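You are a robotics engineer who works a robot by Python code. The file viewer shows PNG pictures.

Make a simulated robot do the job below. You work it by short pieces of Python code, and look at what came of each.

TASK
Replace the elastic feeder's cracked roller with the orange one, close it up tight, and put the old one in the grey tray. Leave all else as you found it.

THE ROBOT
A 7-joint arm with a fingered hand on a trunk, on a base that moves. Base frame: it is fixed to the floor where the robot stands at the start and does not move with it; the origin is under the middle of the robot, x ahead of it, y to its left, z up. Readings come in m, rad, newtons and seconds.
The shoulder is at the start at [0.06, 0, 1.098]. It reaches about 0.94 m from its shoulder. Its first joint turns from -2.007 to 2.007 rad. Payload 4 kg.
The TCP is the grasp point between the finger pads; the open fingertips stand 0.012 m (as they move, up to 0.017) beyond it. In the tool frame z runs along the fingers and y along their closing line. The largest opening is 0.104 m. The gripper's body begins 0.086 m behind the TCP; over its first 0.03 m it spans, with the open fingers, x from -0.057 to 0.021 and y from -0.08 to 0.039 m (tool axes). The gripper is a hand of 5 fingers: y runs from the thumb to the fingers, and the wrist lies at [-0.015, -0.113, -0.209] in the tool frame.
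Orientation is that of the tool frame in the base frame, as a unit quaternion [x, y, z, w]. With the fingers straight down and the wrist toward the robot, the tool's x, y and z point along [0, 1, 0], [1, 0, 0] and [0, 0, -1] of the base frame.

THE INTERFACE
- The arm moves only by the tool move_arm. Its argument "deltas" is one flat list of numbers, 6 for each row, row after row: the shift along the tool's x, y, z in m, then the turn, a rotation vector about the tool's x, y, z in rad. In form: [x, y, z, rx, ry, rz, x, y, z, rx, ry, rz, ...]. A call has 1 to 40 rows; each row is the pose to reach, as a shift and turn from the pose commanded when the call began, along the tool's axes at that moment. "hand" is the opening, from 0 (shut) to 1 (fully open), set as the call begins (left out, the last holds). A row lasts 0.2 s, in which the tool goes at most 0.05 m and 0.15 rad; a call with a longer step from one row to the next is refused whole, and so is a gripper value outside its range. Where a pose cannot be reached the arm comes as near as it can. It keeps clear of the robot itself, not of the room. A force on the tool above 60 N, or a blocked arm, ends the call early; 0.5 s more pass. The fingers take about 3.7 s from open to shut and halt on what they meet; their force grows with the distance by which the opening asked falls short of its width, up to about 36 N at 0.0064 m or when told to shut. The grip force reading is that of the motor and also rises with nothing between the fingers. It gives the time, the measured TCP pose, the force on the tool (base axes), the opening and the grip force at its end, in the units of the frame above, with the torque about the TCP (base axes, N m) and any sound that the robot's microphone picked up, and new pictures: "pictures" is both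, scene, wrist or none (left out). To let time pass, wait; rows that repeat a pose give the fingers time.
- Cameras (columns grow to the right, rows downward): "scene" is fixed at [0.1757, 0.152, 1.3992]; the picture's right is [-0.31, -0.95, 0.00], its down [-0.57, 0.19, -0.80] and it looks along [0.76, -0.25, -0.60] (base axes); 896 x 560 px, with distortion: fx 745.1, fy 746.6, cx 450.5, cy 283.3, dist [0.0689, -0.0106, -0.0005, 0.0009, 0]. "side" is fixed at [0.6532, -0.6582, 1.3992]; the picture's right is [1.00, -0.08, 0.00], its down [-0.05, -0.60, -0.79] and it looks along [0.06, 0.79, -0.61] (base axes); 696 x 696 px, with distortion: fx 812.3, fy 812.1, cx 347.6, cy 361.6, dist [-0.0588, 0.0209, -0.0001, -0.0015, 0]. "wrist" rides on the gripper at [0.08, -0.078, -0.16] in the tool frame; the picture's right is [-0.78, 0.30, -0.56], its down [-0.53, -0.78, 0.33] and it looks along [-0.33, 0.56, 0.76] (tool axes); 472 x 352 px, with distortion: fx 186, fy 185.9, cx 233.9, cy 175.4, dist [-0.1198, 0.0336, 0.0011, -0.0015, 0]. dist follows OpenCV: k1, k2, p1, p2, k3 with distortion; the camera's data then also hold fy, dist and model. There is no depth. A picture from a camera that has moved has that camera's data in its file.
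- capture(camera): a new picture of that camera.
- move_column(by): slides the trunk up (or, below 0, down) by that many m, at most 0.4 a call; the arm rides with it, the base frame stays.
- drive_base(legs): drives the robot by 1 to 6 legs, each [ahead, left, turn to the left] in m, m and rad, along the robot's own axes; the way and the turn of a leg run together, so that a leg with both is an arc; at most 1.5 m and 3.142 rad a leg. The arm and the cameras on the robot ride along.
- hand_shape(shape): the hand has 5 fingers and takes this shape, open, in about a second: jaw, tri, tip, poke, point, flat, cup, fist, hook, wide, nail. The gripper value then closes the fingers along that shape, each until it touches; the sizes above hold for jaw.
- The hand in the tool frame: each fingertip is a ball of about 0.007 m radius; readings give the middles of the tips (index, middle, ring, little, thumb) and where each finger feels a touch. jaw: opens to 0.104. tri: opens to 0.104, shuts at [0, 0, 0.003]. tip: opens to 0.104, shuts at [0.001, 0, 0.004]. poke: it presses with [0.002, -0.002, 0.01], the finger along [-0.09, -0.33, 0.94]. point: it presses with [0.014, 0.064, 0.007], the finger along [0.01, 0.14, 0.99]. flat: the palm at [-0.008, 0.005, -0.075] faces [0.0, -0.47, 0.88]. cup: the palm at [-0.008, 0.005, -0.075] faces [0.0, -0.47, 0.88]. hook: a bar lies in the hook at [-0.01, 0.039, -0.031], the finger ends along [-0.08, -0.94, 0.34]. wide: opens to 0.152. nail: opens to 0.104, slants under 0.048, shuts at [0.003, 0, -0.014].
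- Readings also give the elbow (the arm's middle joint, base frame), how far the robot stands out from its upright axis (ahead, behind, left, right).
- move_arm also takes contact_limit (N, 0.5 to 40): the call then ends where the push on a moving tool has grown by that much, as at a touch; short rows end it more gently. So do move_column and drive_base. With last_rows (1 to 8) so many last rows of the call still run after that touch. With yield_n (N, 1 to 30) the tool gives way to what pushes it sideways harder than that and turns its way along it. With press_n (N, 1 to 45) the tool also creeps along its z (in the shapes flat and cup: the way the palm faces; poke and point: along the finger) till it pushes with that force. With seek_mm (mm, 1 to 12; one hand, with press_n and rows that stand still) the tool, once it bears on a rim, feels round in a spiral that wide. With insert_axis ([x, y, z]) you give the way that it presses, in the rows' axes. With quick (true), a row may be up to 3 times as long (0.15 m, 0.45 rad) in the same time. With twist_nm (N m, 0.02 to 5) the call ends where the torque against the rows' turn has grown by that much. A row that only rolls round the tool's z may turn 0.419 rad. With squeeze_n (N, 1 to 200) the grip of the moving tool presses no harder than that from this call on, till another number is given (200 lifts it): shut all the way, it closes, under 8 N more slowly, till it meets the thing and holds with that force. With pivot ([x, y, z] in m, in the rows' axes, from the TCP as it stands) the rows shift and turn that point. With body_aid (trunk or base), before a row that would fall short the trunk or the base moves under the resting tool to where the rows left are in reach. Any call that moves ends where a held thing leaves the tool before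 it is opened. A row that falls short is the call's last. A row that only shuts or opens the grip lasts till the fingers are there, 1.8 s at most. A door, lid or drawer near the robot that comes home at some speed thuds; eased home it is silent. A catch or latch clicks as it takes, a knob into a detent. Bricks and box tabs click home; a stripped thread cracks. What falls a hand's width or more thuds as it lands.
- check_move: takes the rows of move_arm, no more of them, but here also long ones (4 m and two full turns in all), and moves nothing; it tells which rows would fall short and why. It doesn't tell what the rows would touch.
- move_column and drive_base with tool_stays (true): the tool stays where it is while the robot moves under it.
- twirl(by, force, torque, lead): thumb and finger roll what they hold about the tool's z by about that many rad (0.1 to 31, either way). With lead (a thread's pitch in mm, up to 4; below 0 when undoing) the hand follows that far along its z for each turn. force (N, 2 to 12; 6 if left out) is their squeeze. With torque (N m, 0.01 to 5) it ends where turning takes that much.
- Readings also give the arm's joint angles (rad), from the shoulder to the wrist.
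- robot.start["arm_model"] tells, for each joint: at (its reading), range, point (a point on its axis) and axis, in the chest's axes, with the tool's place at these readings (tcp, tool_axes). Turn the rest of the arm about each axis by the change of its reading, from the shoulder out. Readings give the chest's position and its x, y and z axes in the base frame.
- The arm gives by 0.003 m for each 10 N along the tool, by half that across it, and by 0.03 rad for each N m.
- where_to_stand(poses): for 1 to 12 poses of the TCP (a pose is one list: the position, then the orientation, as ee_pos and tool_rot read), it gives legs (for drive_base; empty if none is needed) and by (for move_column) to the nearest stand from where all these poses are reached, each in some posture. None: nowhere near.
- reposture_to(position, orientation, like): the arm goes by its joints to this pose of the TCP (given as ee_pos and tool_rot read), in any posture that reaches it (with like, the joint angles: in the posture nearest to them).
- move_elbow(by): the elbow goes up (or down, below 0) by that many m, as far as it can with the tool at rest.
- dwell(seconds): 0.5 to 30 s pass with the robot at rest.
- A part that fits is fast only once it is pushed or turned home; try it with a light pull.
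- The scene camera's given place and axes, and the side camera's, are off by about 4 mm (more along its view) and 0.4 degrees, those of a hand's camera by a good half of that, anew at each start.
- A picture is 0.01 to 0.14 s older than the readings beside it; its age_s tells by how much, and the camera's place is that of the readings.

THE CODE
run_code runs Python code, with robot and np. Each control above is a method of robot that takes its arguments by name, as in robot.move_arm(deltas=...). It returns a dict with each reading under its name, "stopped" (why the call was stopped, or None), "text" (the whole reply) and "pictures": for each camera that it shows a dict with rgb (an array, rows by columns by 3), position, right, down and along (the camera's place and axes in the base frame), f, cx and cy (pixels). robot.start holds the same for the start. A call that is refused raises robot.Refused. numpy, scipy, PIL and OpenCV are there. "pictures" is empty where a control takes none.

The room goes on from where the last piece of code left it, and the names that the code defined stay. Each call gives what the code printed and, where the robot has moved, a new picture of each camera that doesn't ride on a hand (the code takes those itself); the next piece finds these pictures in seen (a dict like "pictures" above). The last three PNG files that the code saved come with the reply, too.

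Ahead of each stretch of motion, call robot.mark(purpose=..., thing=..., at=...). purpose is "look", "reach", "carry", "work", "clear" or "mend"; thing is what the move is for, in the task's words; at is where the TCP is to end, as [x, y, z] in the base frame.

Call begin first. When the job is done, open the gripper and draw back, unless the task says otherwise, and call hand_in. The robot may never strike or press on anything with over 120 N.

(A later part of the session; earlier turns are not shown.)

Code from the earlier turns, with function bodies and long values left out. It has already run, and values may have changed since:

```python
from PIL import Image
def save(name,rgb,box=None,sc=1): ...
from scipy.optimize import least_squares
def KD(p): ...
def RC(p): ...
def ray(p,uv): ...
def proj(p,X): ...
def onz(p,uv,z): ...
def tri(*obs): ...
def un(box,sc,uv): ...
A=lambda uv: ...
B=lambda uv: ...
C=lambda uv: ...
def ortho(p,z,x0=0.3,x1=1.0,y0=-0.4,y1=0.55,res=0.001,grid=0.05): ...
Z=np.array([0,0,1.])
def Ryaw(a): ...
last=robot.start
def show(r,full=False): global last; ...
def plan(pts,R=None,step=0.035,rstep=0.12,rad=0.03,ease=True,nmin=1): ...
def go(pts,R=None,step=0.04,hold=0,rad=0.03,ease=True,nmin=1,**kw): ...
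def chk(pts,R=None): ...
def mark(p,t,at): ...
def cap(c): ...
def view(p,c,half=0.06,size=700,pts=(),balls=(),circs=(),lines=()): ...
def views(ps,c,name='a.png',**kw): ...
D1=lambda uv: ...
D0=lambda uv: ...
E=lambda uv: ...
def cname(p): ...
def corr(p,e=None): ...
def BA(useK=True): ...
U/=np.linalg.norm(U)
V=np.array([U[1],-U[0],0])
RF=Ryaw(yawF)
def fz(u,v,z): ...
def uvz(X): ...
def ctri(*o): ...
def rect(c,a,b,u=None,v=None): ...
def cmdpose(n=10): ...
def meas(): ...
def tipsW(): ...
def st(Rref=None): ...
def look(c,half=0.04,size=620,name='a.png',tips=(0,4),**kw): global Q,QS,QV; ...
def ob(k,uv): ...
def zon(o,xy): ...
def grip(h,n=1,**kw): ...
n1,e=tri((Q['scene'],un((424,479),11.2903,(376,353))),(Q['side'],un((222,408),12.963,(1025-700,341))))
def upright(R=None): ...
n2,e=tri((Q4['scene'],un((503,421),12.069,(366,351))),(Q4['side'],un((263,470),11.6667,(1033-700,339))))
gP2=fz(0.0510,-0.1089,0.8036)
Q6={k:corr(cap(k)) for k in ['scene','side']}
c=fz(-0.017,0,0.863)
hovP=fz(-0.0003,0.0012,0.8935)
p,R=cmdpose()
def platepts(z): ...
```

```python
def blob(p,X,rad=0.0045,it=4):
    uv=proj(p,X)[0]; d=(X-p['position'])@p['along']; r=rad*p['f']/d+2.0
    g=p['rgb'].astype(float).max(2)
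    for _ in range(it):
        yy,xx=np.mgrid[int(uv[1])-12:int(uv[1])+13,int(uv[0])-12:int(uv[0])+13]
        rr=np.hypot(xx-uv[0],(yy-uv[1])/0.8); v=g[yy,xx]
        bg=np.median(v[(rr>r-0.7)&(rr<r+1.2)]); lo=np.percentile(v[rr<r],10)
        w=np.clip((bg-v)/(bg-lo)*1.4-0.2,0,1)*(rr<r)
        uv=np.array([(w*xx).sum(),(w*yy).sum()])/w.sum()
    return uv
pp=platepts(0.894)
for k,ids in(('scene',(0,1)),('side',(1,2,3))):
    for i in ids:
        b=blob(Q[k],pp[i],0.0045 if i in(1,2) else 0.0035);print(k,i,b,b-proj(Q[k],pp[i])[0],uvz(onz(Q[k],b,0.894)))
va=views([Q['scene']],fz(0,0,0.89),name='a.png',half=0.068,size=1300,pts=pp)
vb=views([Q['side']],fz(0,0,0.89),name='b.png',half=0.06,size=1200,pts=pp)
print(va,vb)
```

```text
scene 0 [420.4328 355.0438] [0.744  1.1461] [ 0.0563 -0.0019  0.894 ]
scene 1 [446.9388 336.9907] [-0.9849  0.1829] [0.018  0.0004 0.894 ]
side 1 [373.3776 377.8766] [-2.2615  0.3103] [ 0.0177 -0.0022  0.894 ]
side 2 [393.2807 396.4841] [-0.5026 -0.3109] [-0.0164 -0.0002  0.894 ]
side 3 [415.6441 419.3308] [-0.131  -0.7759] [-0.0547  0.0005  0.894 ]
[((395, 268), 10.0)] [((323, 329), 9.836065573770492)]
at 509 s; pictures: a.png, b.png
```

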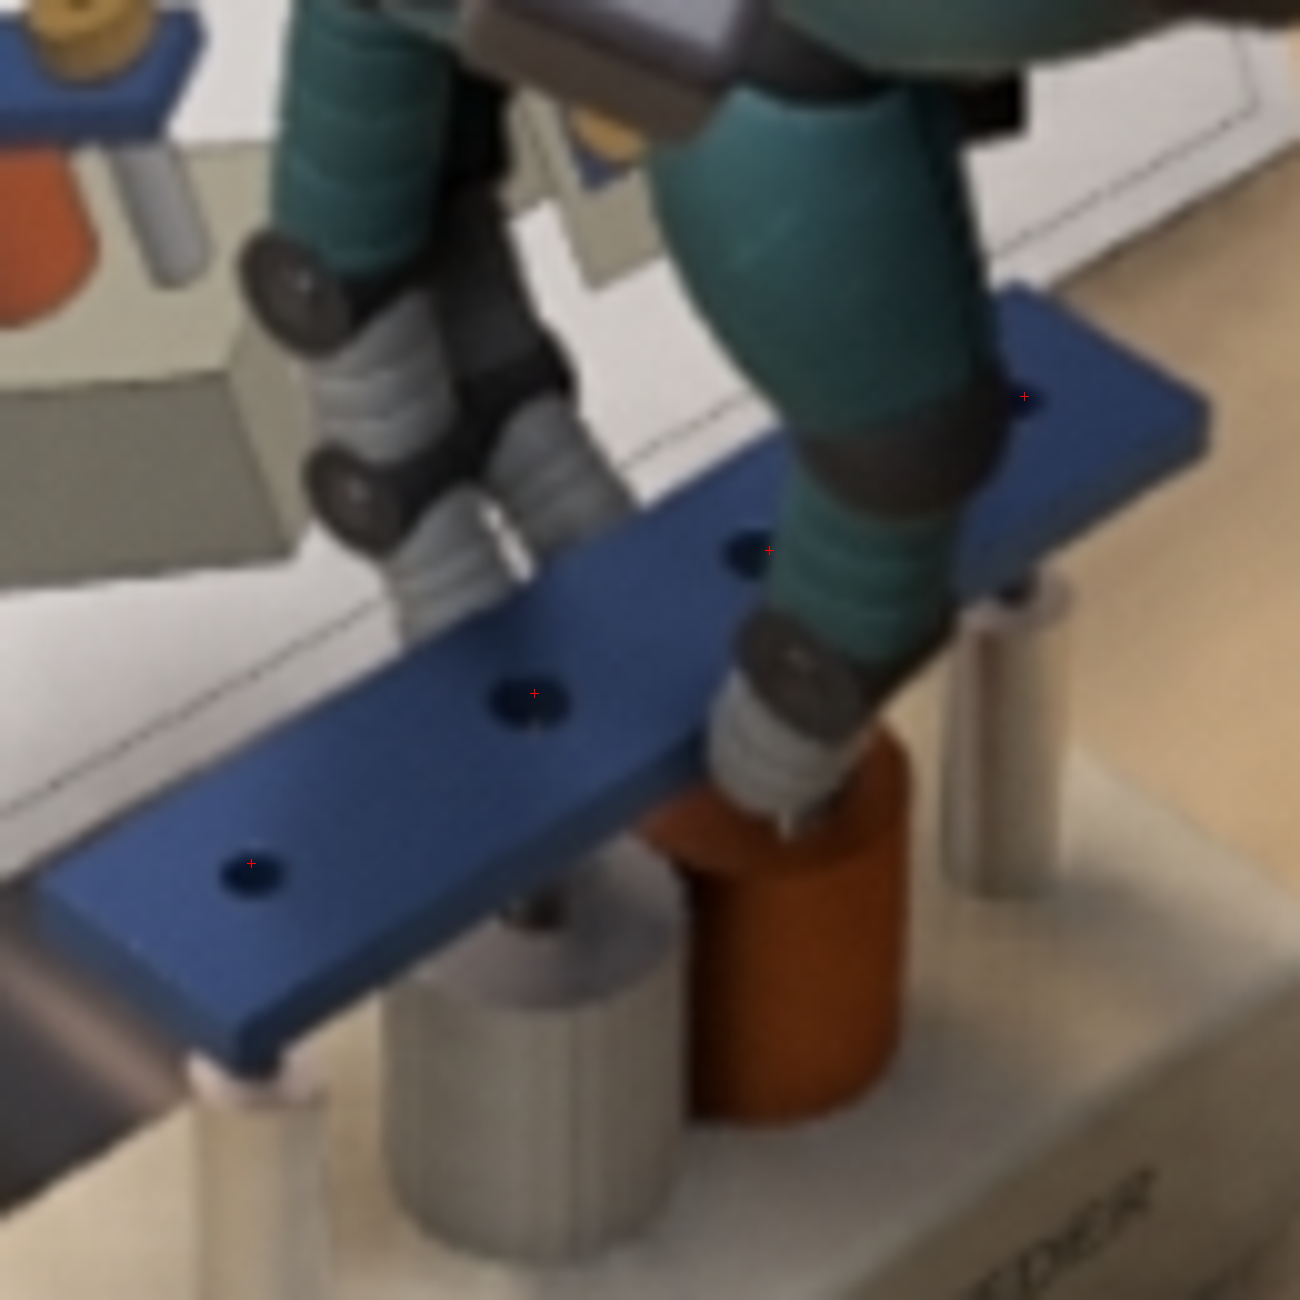

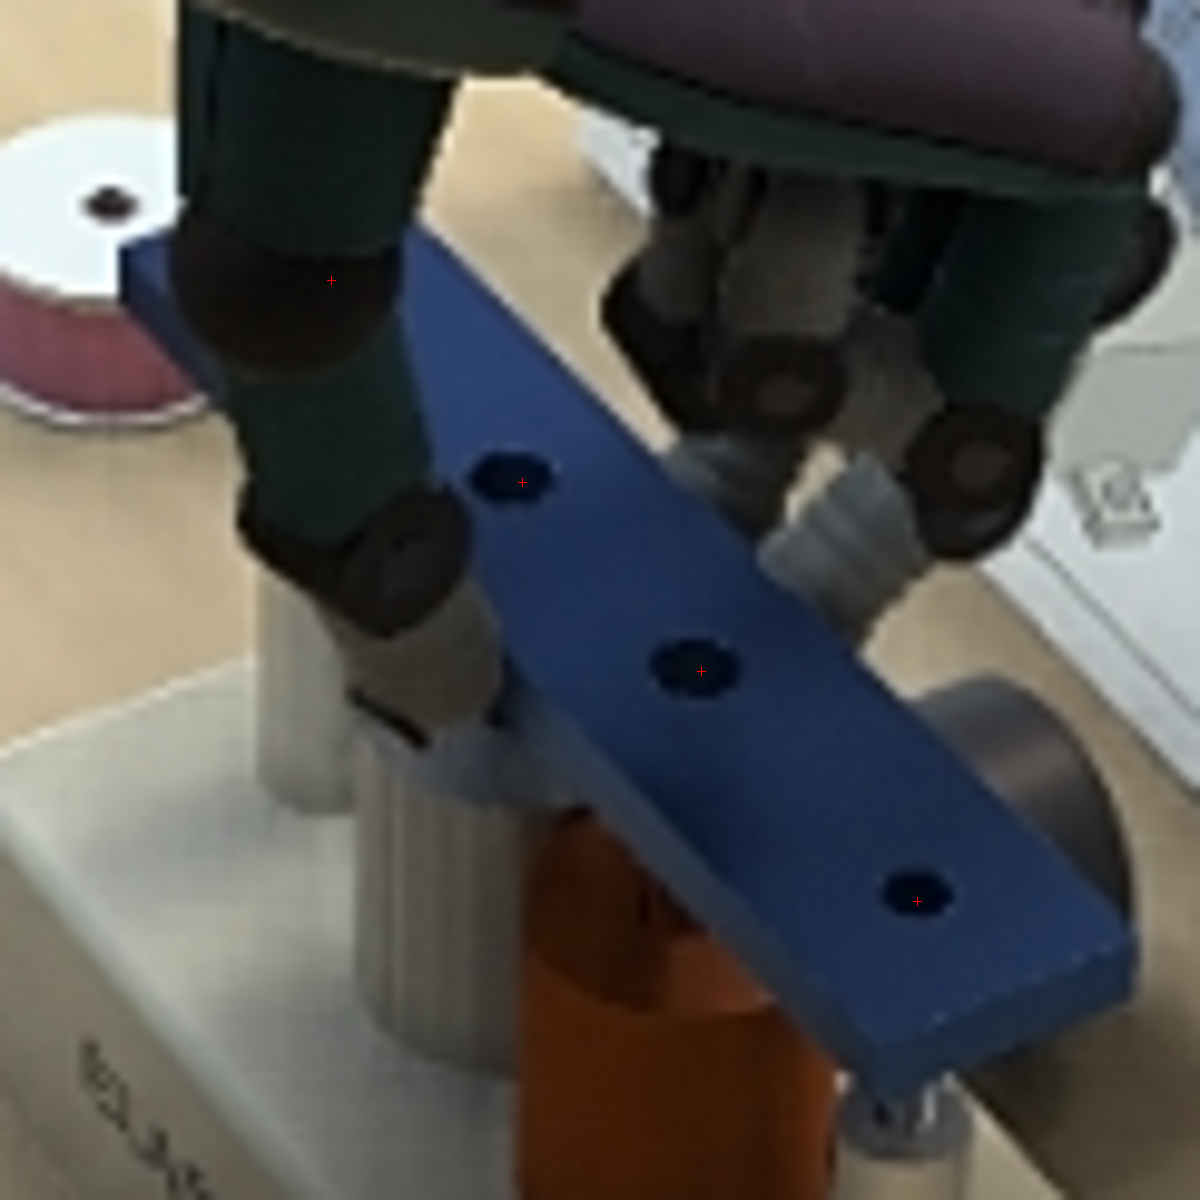

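```python
HU=[0.0557,0.017,-0.017,-0.0557]
def fitplate(obs):
    def res(x):
        r=[]
        for p,uv,(u,v),s in obs:
            X=fz(x[0]+u-x[3]*v,x[1]+v+x[3]*u,x[2]+x[4]*u+x[5]*v)
            r.append((proj(p,X)[0]-uv)/s)
        return np.r_[np.concatenate(r),x[5]/0.05]
    o=least_squares(res,[0,0,0.89,0,0,0],x_scale=[.001]*3+[.01]*3)
    print('u,v,z,yaw,pitch,roll',o.x,'sd',np.sqrt(np.diag(np.linalg.inv(o.jac.T@o.jac))),'\nres',np.round(o.fun,1)); return o.x
a=lambda uv:un(*va[0],uv); b=lambda uv:un(*vb[0],uv)
xp=fitplate([(Q['scene'],a((252,874)),(HU[0],0),.2),(Q['scene'],a((530,702)),(HU[1],0),.2),(Q['scene'],a((763,554)),(HU[2],0),.4),(Q['scene'],a((1015,400)),(HU[3],0),.4),
(Q['scene'],a((1210,403)),(-0.071,-0.015),.5),(Q['scene'],a((1019,279)),(-0.071,0.015),.5),
(Q['side'],b((511,478)),(HU[1],0),.2),(Q['side'],b((695,668)),(HU[2],0),.2),(Q['side'],b((917,893)),(HU[3],0),.2),(Q['side'],b((119,248)),(0.071,-0.015),.5)])
```

```text
u,v,z,yaw,pitch,roll [ 0.001  -0.0003  0.8939 -0.0157  0.0008  0.0118] sd [0.0001 0.0001 0.0001 0.0028 0.0032 0.0236] 
res [-0.1  0.3  0.3 -0.8 -0.   0.4 -0.2 -0.3  0.3 -0.1 -1.7 -0.3  0.5  0.7 -0.2 -0.6 -0.6  0.5 -0.  -0.3  0.2]
at 509 s; pictures: none, as the robot has not moved
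```

```python
def rel(du=0,dv=0,dz=0,rz=0,n=1,**kw):
    R=meas()[1]
    d=np.r_[R.inv().apply(U*du+V*dv+Z*dz),0,0,rz]
    return show(robot.move_arm(deltas=[float(x) for x in np.concatenate([d*(i+1)/n for i in range(n)])],**kw))
rel(-0.0010,0.0003,-0.0025,0.0157,n=2);st()
def lookplate(z):
    global Q,va,vb
    Q={k:corr(cap(k)) for k in ['scene','side','wrist']}
    pp=platepts(z)
    va=views([Q['scene']],fz(0,0,0.89),name='a.png',half=0.068,size=1300,pts=pp)
    vb=views([Q['side']],fz(0,0,0.89),name='b.png',half=0.06,size=1200,pts=pp)
    views([Q['wrist']],fz(0.02,0,0.89),name='c.png',half=0.06,size=800,pts=pp)
lookplate(0.8914)
```

```text
t: 509.5
ee_pos: [0.7415, -0.0473, 0.8907]
tool_rot: [0.544, 0.839, 0.0, -0.003]
force: [-0.3, 0.9, 0.0]
ft_torque: [0.0, 0.03, 0.01]
finger_gap: 0.024
grip_force: 11.6
fingertips: [[0.0091, 0.0188, 0.004], [-0.0089, 0.0207, 0.0038], [-0.0242, -0.0048, -0.0656], [-0.0369, -0.0061, -0.07], [-0.0001, -0.0214, 0.0024]]
touch: [[0.0091, 0.0141, 0.0045], [-0.0091, 0.015, 0.0047], -, -, [-0.0001, -0.0148, 0.0028]]
joint angles: [0.417, 1.051, 0.454, 1.126, 0.019, 0.497, -0.716]
joints allow a turn about the tool's z of: [2.094, -0.873]
meas uvz [-0.0025  0.0019  0.8907] rot [0.0032 0.0051 0.0156] | cmd [-0.0014  0.0018  0.8907] [0.0026 0.0005 0.0149] | F uvz [0.9425 0.1081 0.    ]
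at 509 s; pictures: scene, side, a.png, b.png, c.png
```

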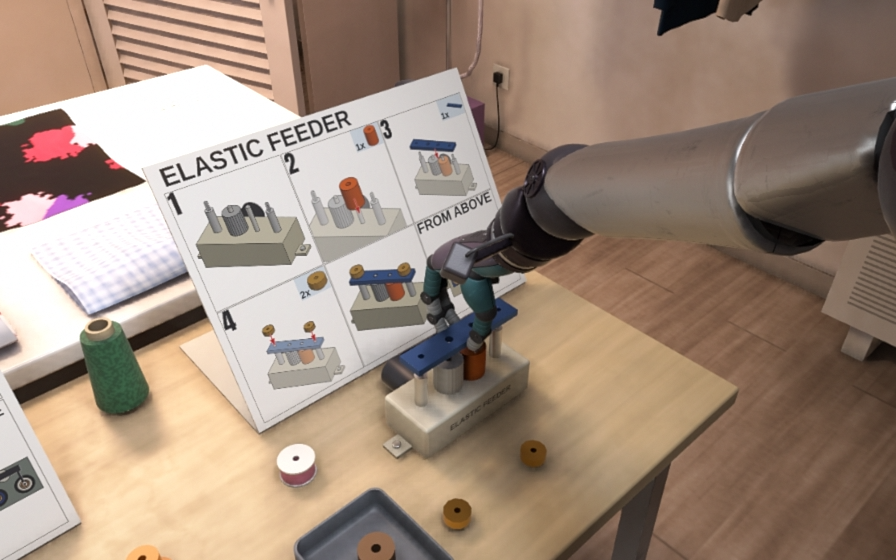

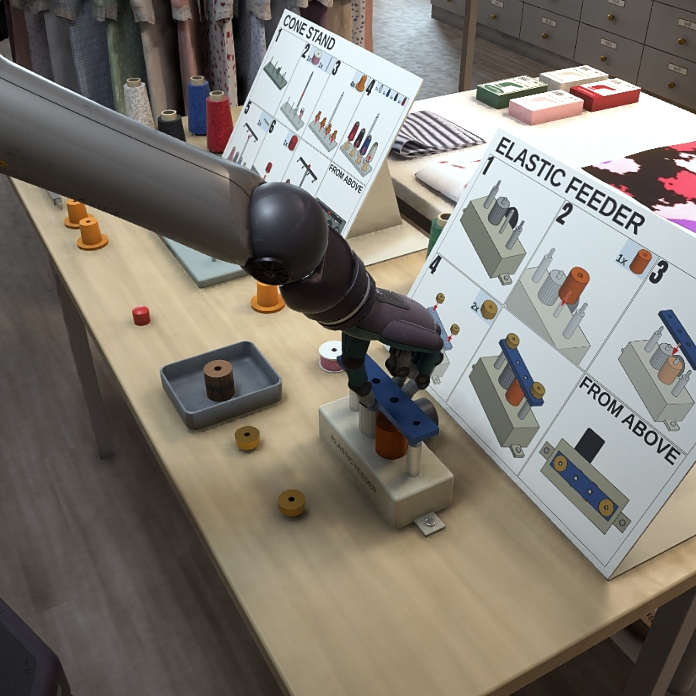

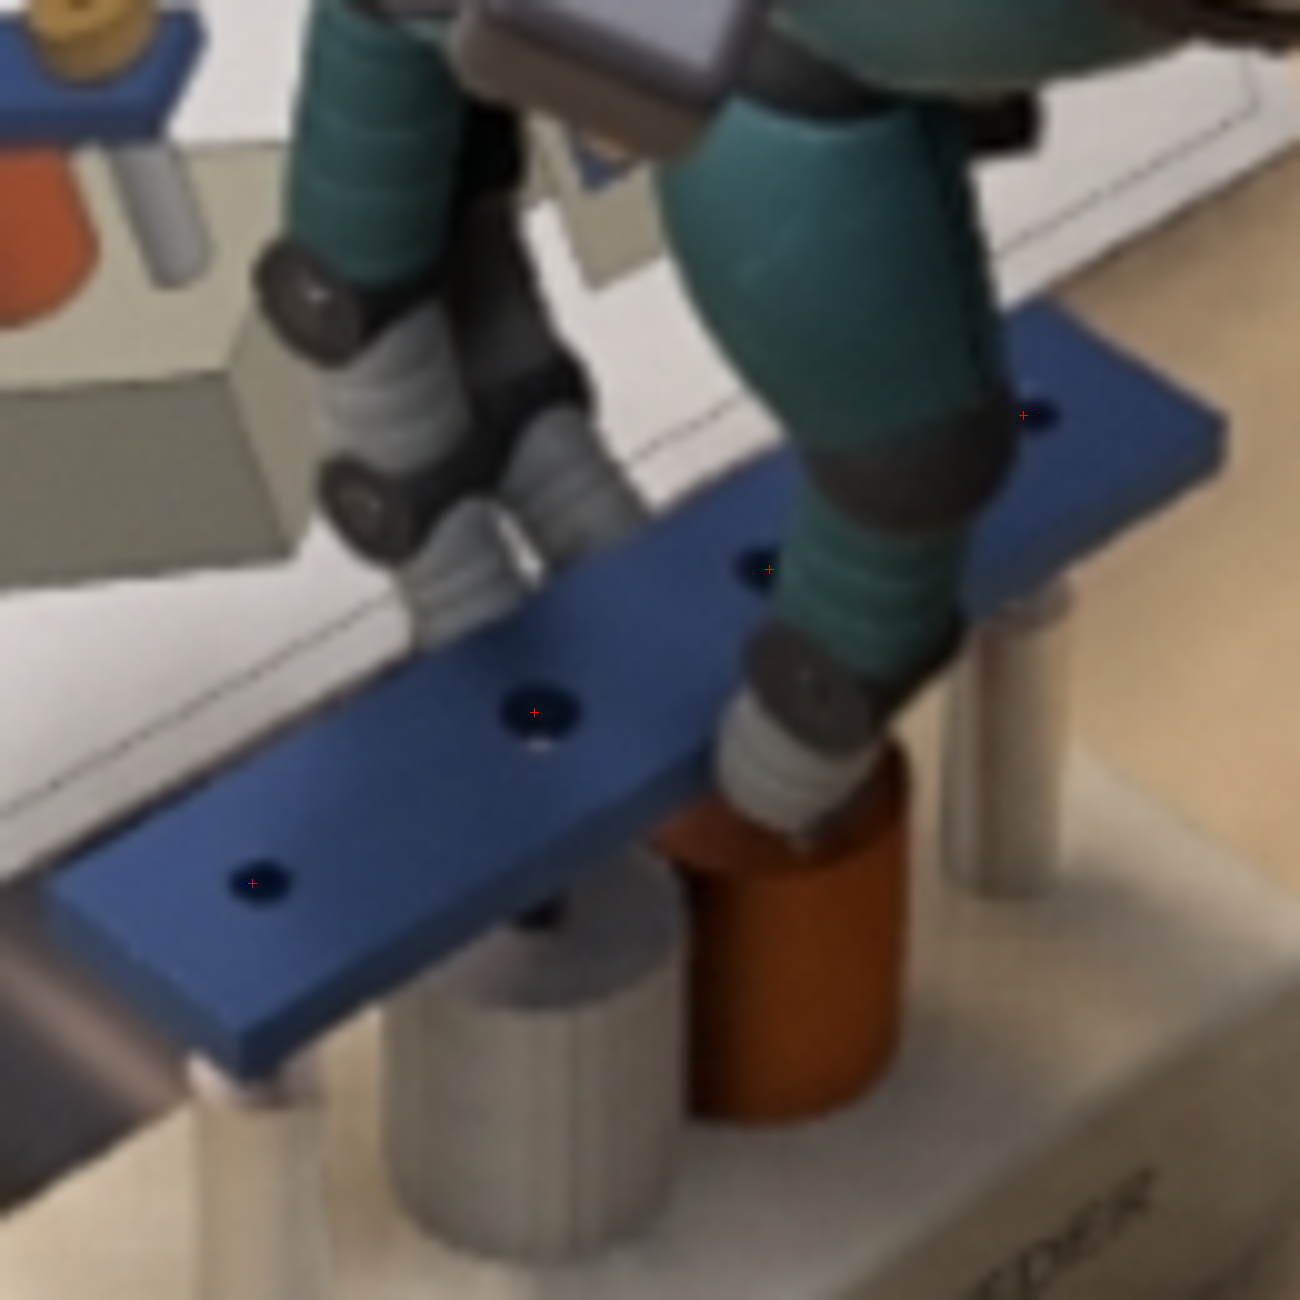

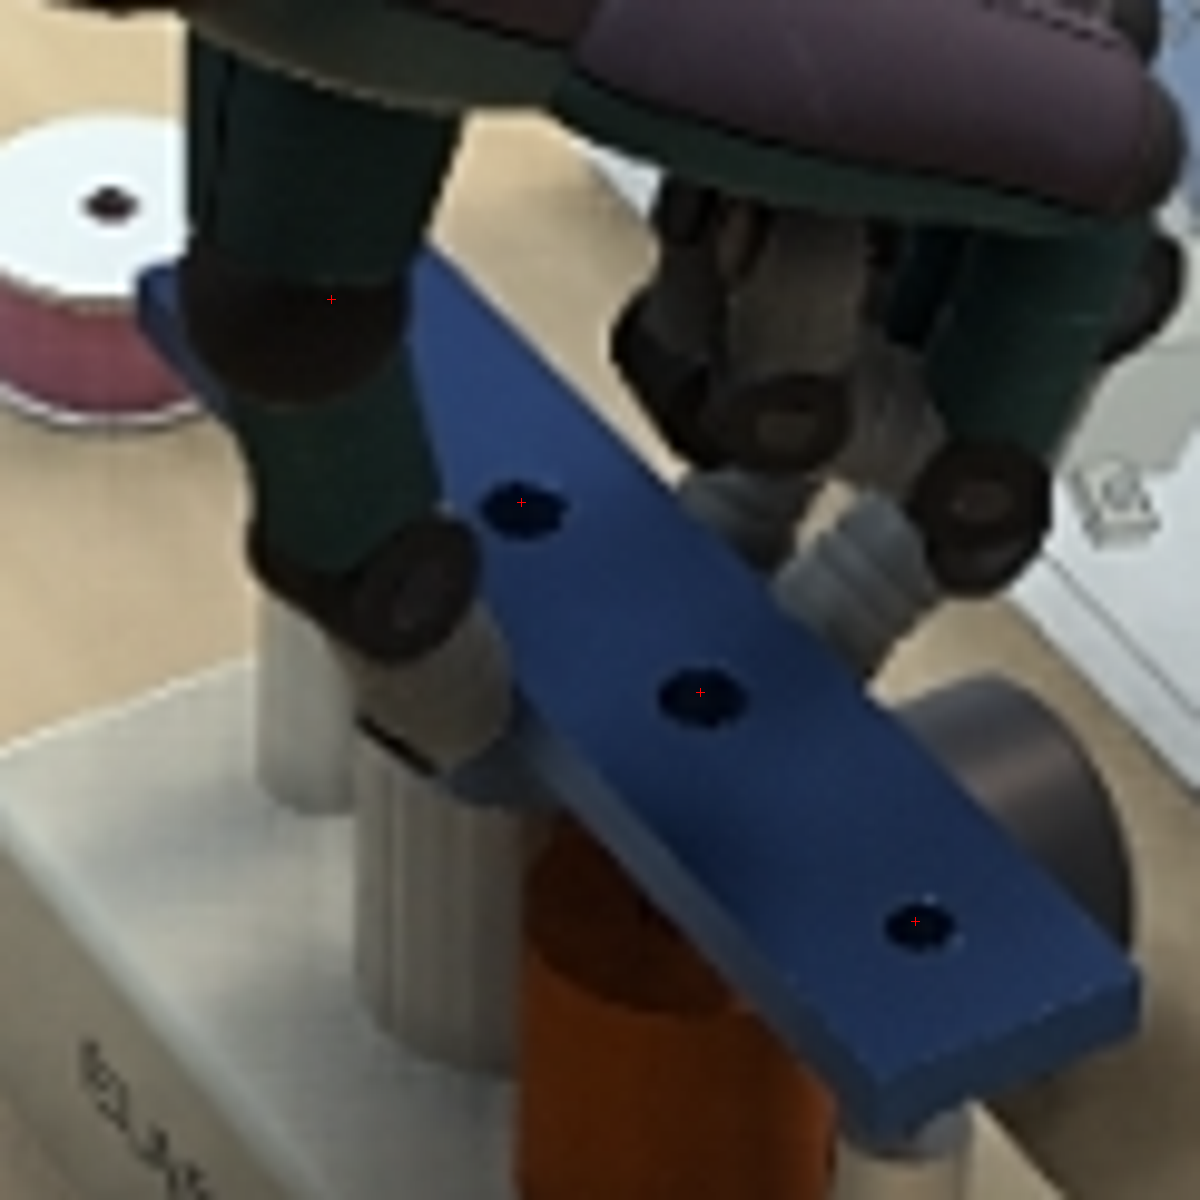

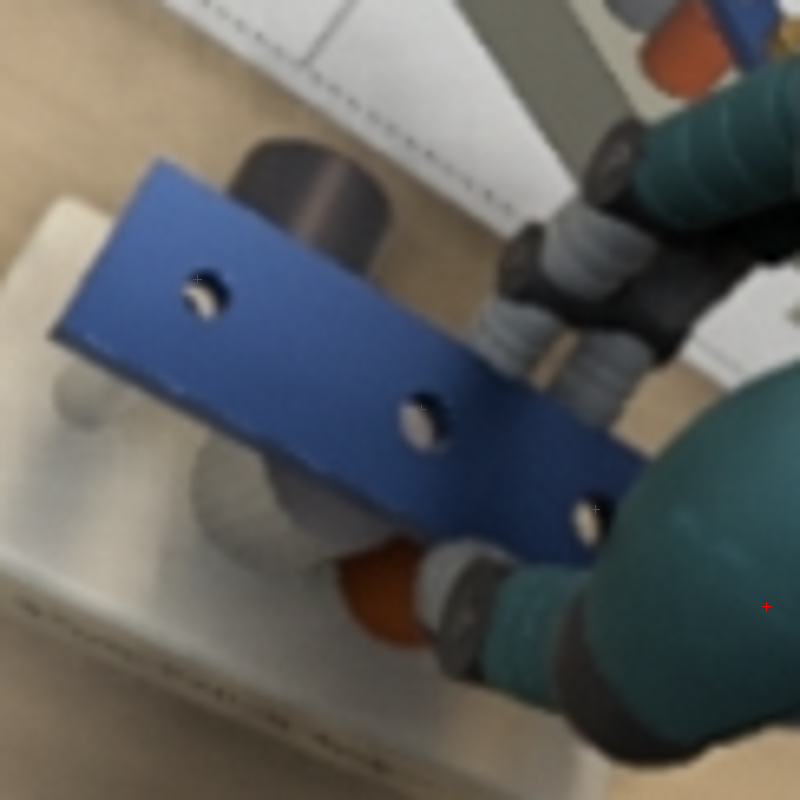

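```python
xp=fitplate([(Q['scene'],a((260,884)),(HU[0],0),.2),(Q['scene'],a((540,714)),(HU[1],0),.2),(Q['scene'],a((775,569)),(HU[2],0),.4),(Q['scene'],a((1031,414)),(HU[3],0),.4),
(Q['side'],b((523,510)),(HU[1],0),.2),(Q['side'],b((703,698)),(HU[2],0),.2),(Q['side'],b((920,926)),(HU[3],0),.2),(Q['side'],b((137,278)),(0.071,-0.015),.5)])
def relpath(L,**kw):
    R=upright()
    rows=[np.r_[R.inv().apply(U*du+V*dv+Z*dz),0,0,0] for du,dv,dz in L]
    return show(robot.move_arm(deltas=[float(x) for x in np.concatenate(rows)],**kw))
relpath([(0.0005,0.0001,-z) for z in (0.0003,0.001,0.002,0.003,0.0045,0.006,0.008)],contact_limit=3.0);st()
lookplate(0.8834)
```

```text
u,v,z,yaw,pitch,roll [-0.0008 -0.0002  0.8911 -0.0023 -0.0046  0.0187] sd [0.0001 0.0001 0.0001 0.0031 0.0037 0.0343] 
res [-0.2  0.6  0.2 -0.8 -0.1 -0.2 -0.7 -0.4  0.3  0.1 -0.2  0.2 -0.3  0.3 -0.3 -0.3  0.4]
t: 511.3
ee_pos: [0.742, -0.0449, 0.8834]
tool_rot: [0.544, 0.839, 0.0, -0.003]
force: [0.8, 0.1, -0.3]
ft_torque: [0.04, 0.01, -0.03]
finger_gap: 0.024
grip_force: 12.1
fingertips: [[0.0091, 0.0188, 0.004], [-0.0089, 0.0207, 0.0038], [-0.0242, -0.0048, -0.0656], [-0.0369, -0.0061, -0.07], [-0.0001, -0.0214, 0.0024]]
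touch: [[0.0089, 0.0136, 0.0042], [-0.0088, 0.0148, 0.0038], -, -, [0.0, -0.015, 0.0027]]
joint angles: [0.414, 1.061, 0.452, 1.126, 0.017, 0.485, -0.717]
joints allow a turn about the tool's z of: [2.094, -0.873]
meas uvz [-0.0006  0.0034  0.8834] rot [0.0032 0.0051 0.0156] | cmd [-0.001   0.0019  0.8827] [0.004  0.0003 0.0148] | F uvz [-0.2471  0.7674 -0.3   ]
at 511 s; pictures: scene, side, a.png, b.png, c.png
```

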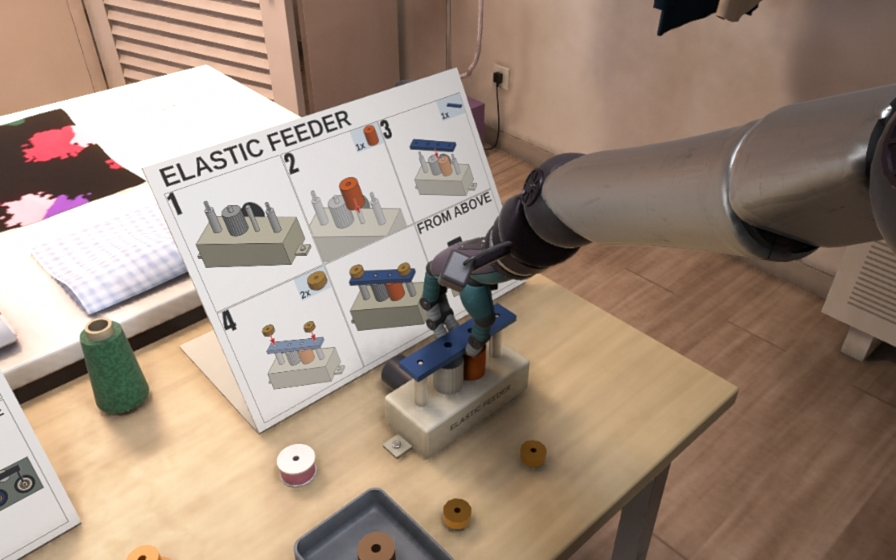

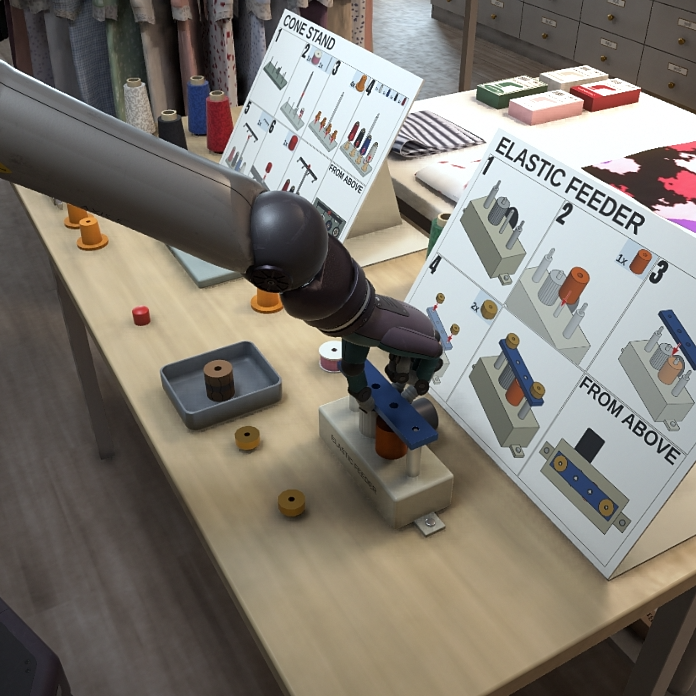

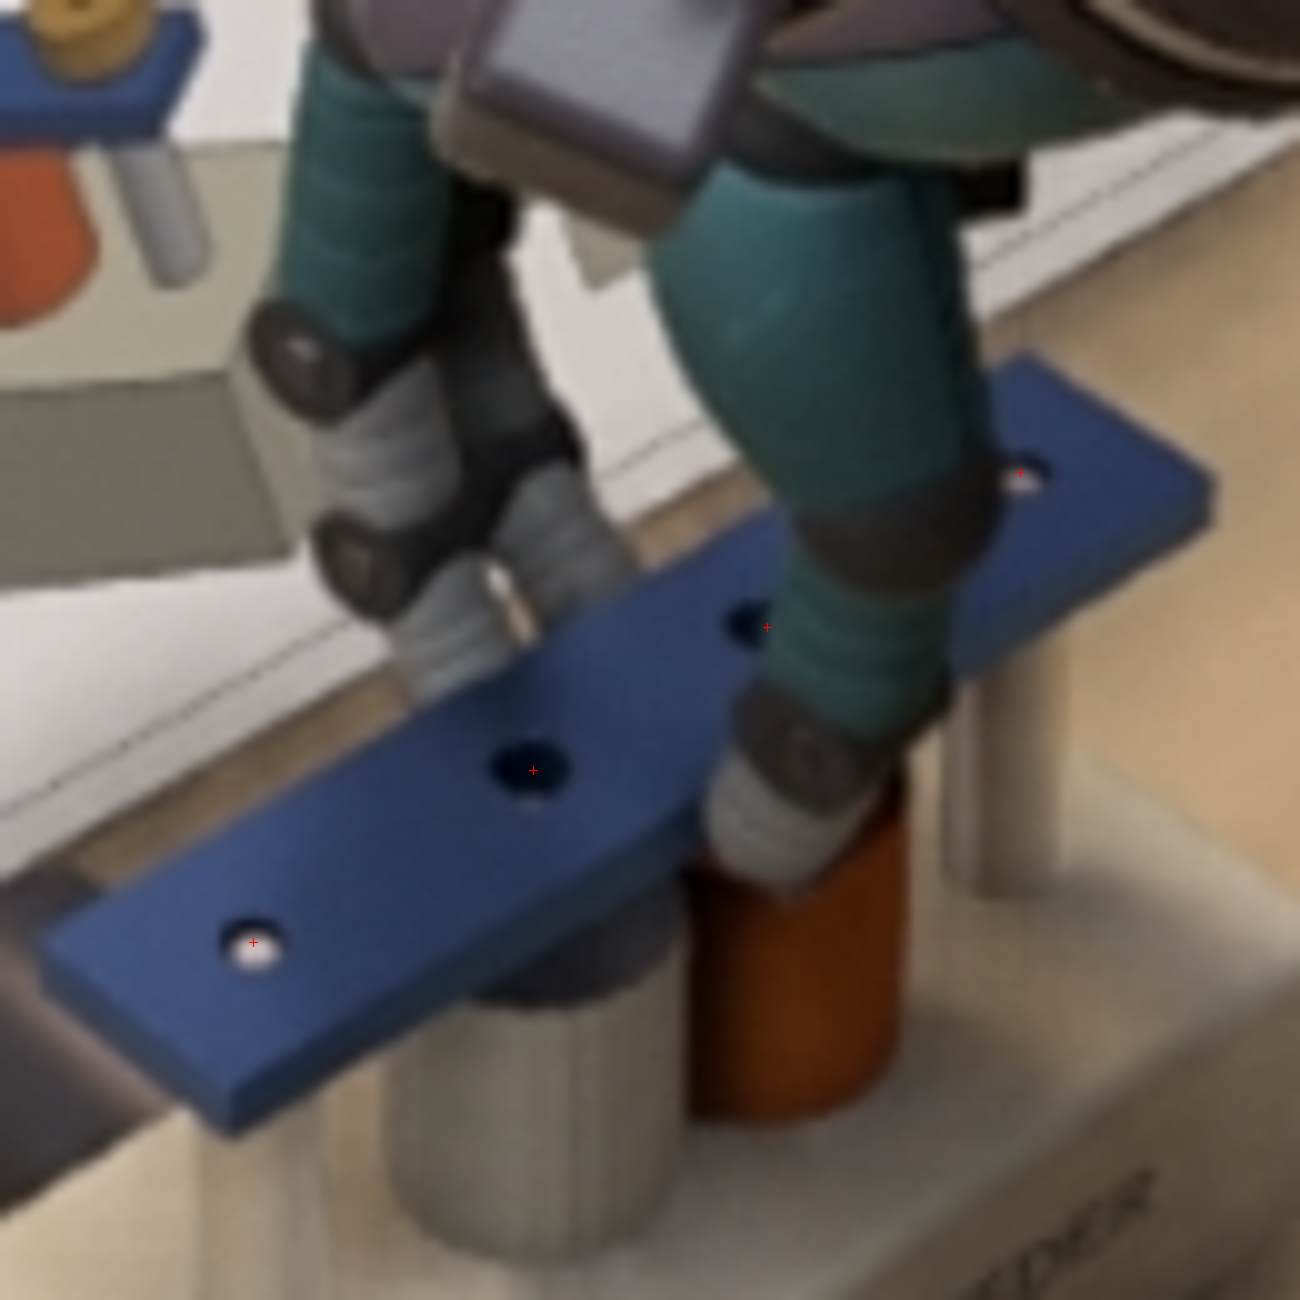

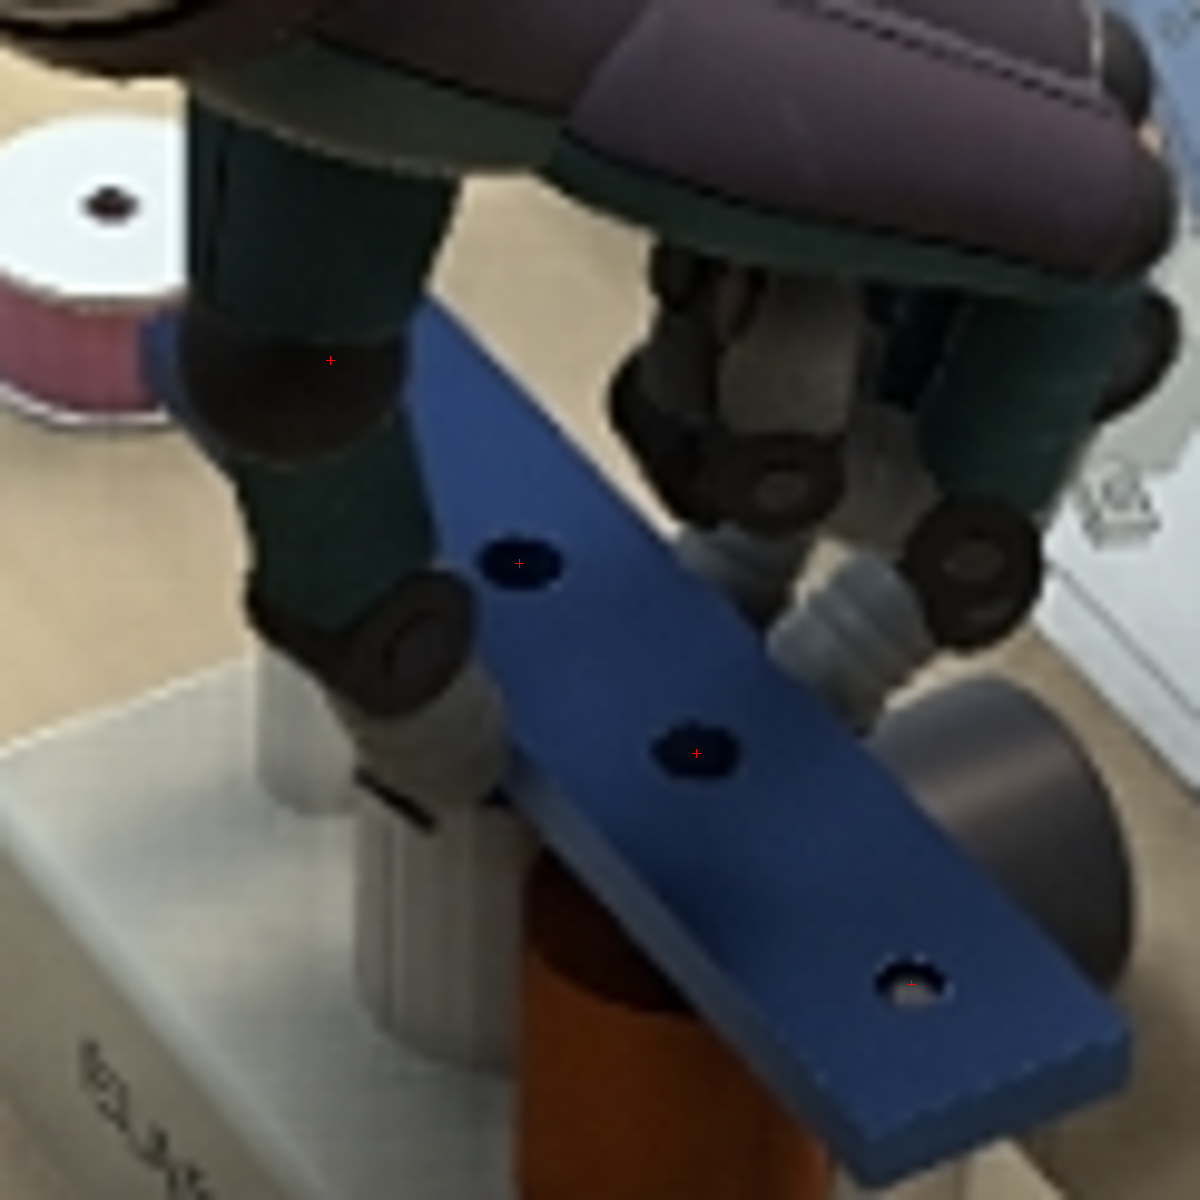

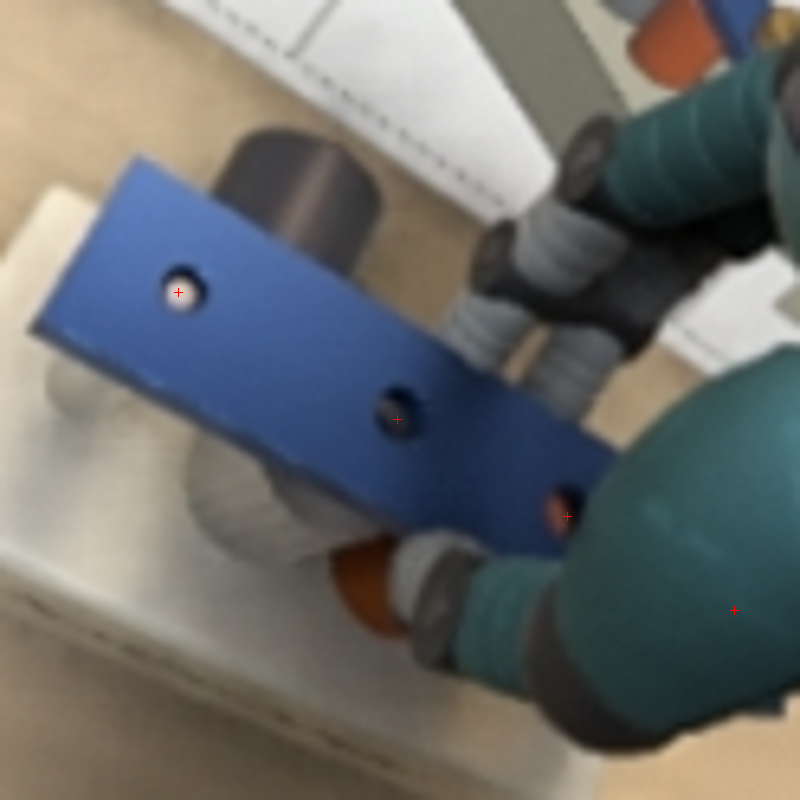

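```python
rel(0,0,-0.0115,n=7,contact_limit=4.0);st()
lookplate(0.8738)
vn=views([Q['scene'],Q['side']],n1,name='c.png',half=0.025,size=450);im1=np.array(Image.open('c.png'))
vn2=views([Q['scene'],Q['side']],n2,name='c.png',half=0.025,size=450);im2=np.array(Image.open('c.png'))
Image.fromarray(np.hstack([im1,im2])).save('c.png')
for n in (n1,n2):
    X,e=tri(*[(Q[k],blob(Q[k],n,0.0035)) for k in('scene','side')]);print(uvz(X),e,uvz(n))
```

```text
t: 512.9
ee_pos: [0.7413, -0.0453, 0.8733]
tool_rot: [0.544, 0.839, 0.0, -0.003]
force: [-0.4, 0.9, 1.2]
ft_torque: [0.01, 0.02, 0.03]
finger_gap: 0.0243
grip_force: 11.6
fingertips: [[0.0091, 0.0188, 0.004], [-0.0092, 0.019, 0.004], [-0.0242, -0.0048, -0.0656], [-0.0369, -0.0061, -0.07], [-0.0001, -0.0214, 0.0024]]
touch: [[0.009, 0.0141, 0.0039], [-0.0093, 0.0146, 0.0034], -, -, [0.0003, -0.0156, 0.003]]
joint angles: [0.417, 1.08, 0.456, 1.124, 0.016, 0.469, -0.726]
joints allow a turn about the tool's z of: [2.094, -0.873]
meas uvz [-0.0006  0.0026  0.8733] rot [0.0032 0.0051 0.0156] | cmd [-0.001   0.002   0.8713] [0.0033 0.0011 0.015 ] | F uvz [0.9847 0.0174 1.2   ]
[ 0.1048 -0.108   0.796 ] [0.0001, 0.0001] [ 0.1048 -0.108   0.7961]
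[-0.0041 -0.108   0.7959] [0.0001, 0.0001] [-0.0041 -0.1079  0.796 ]
at 513 s; pictures: scene, side, a.png, b.png, c.png
```

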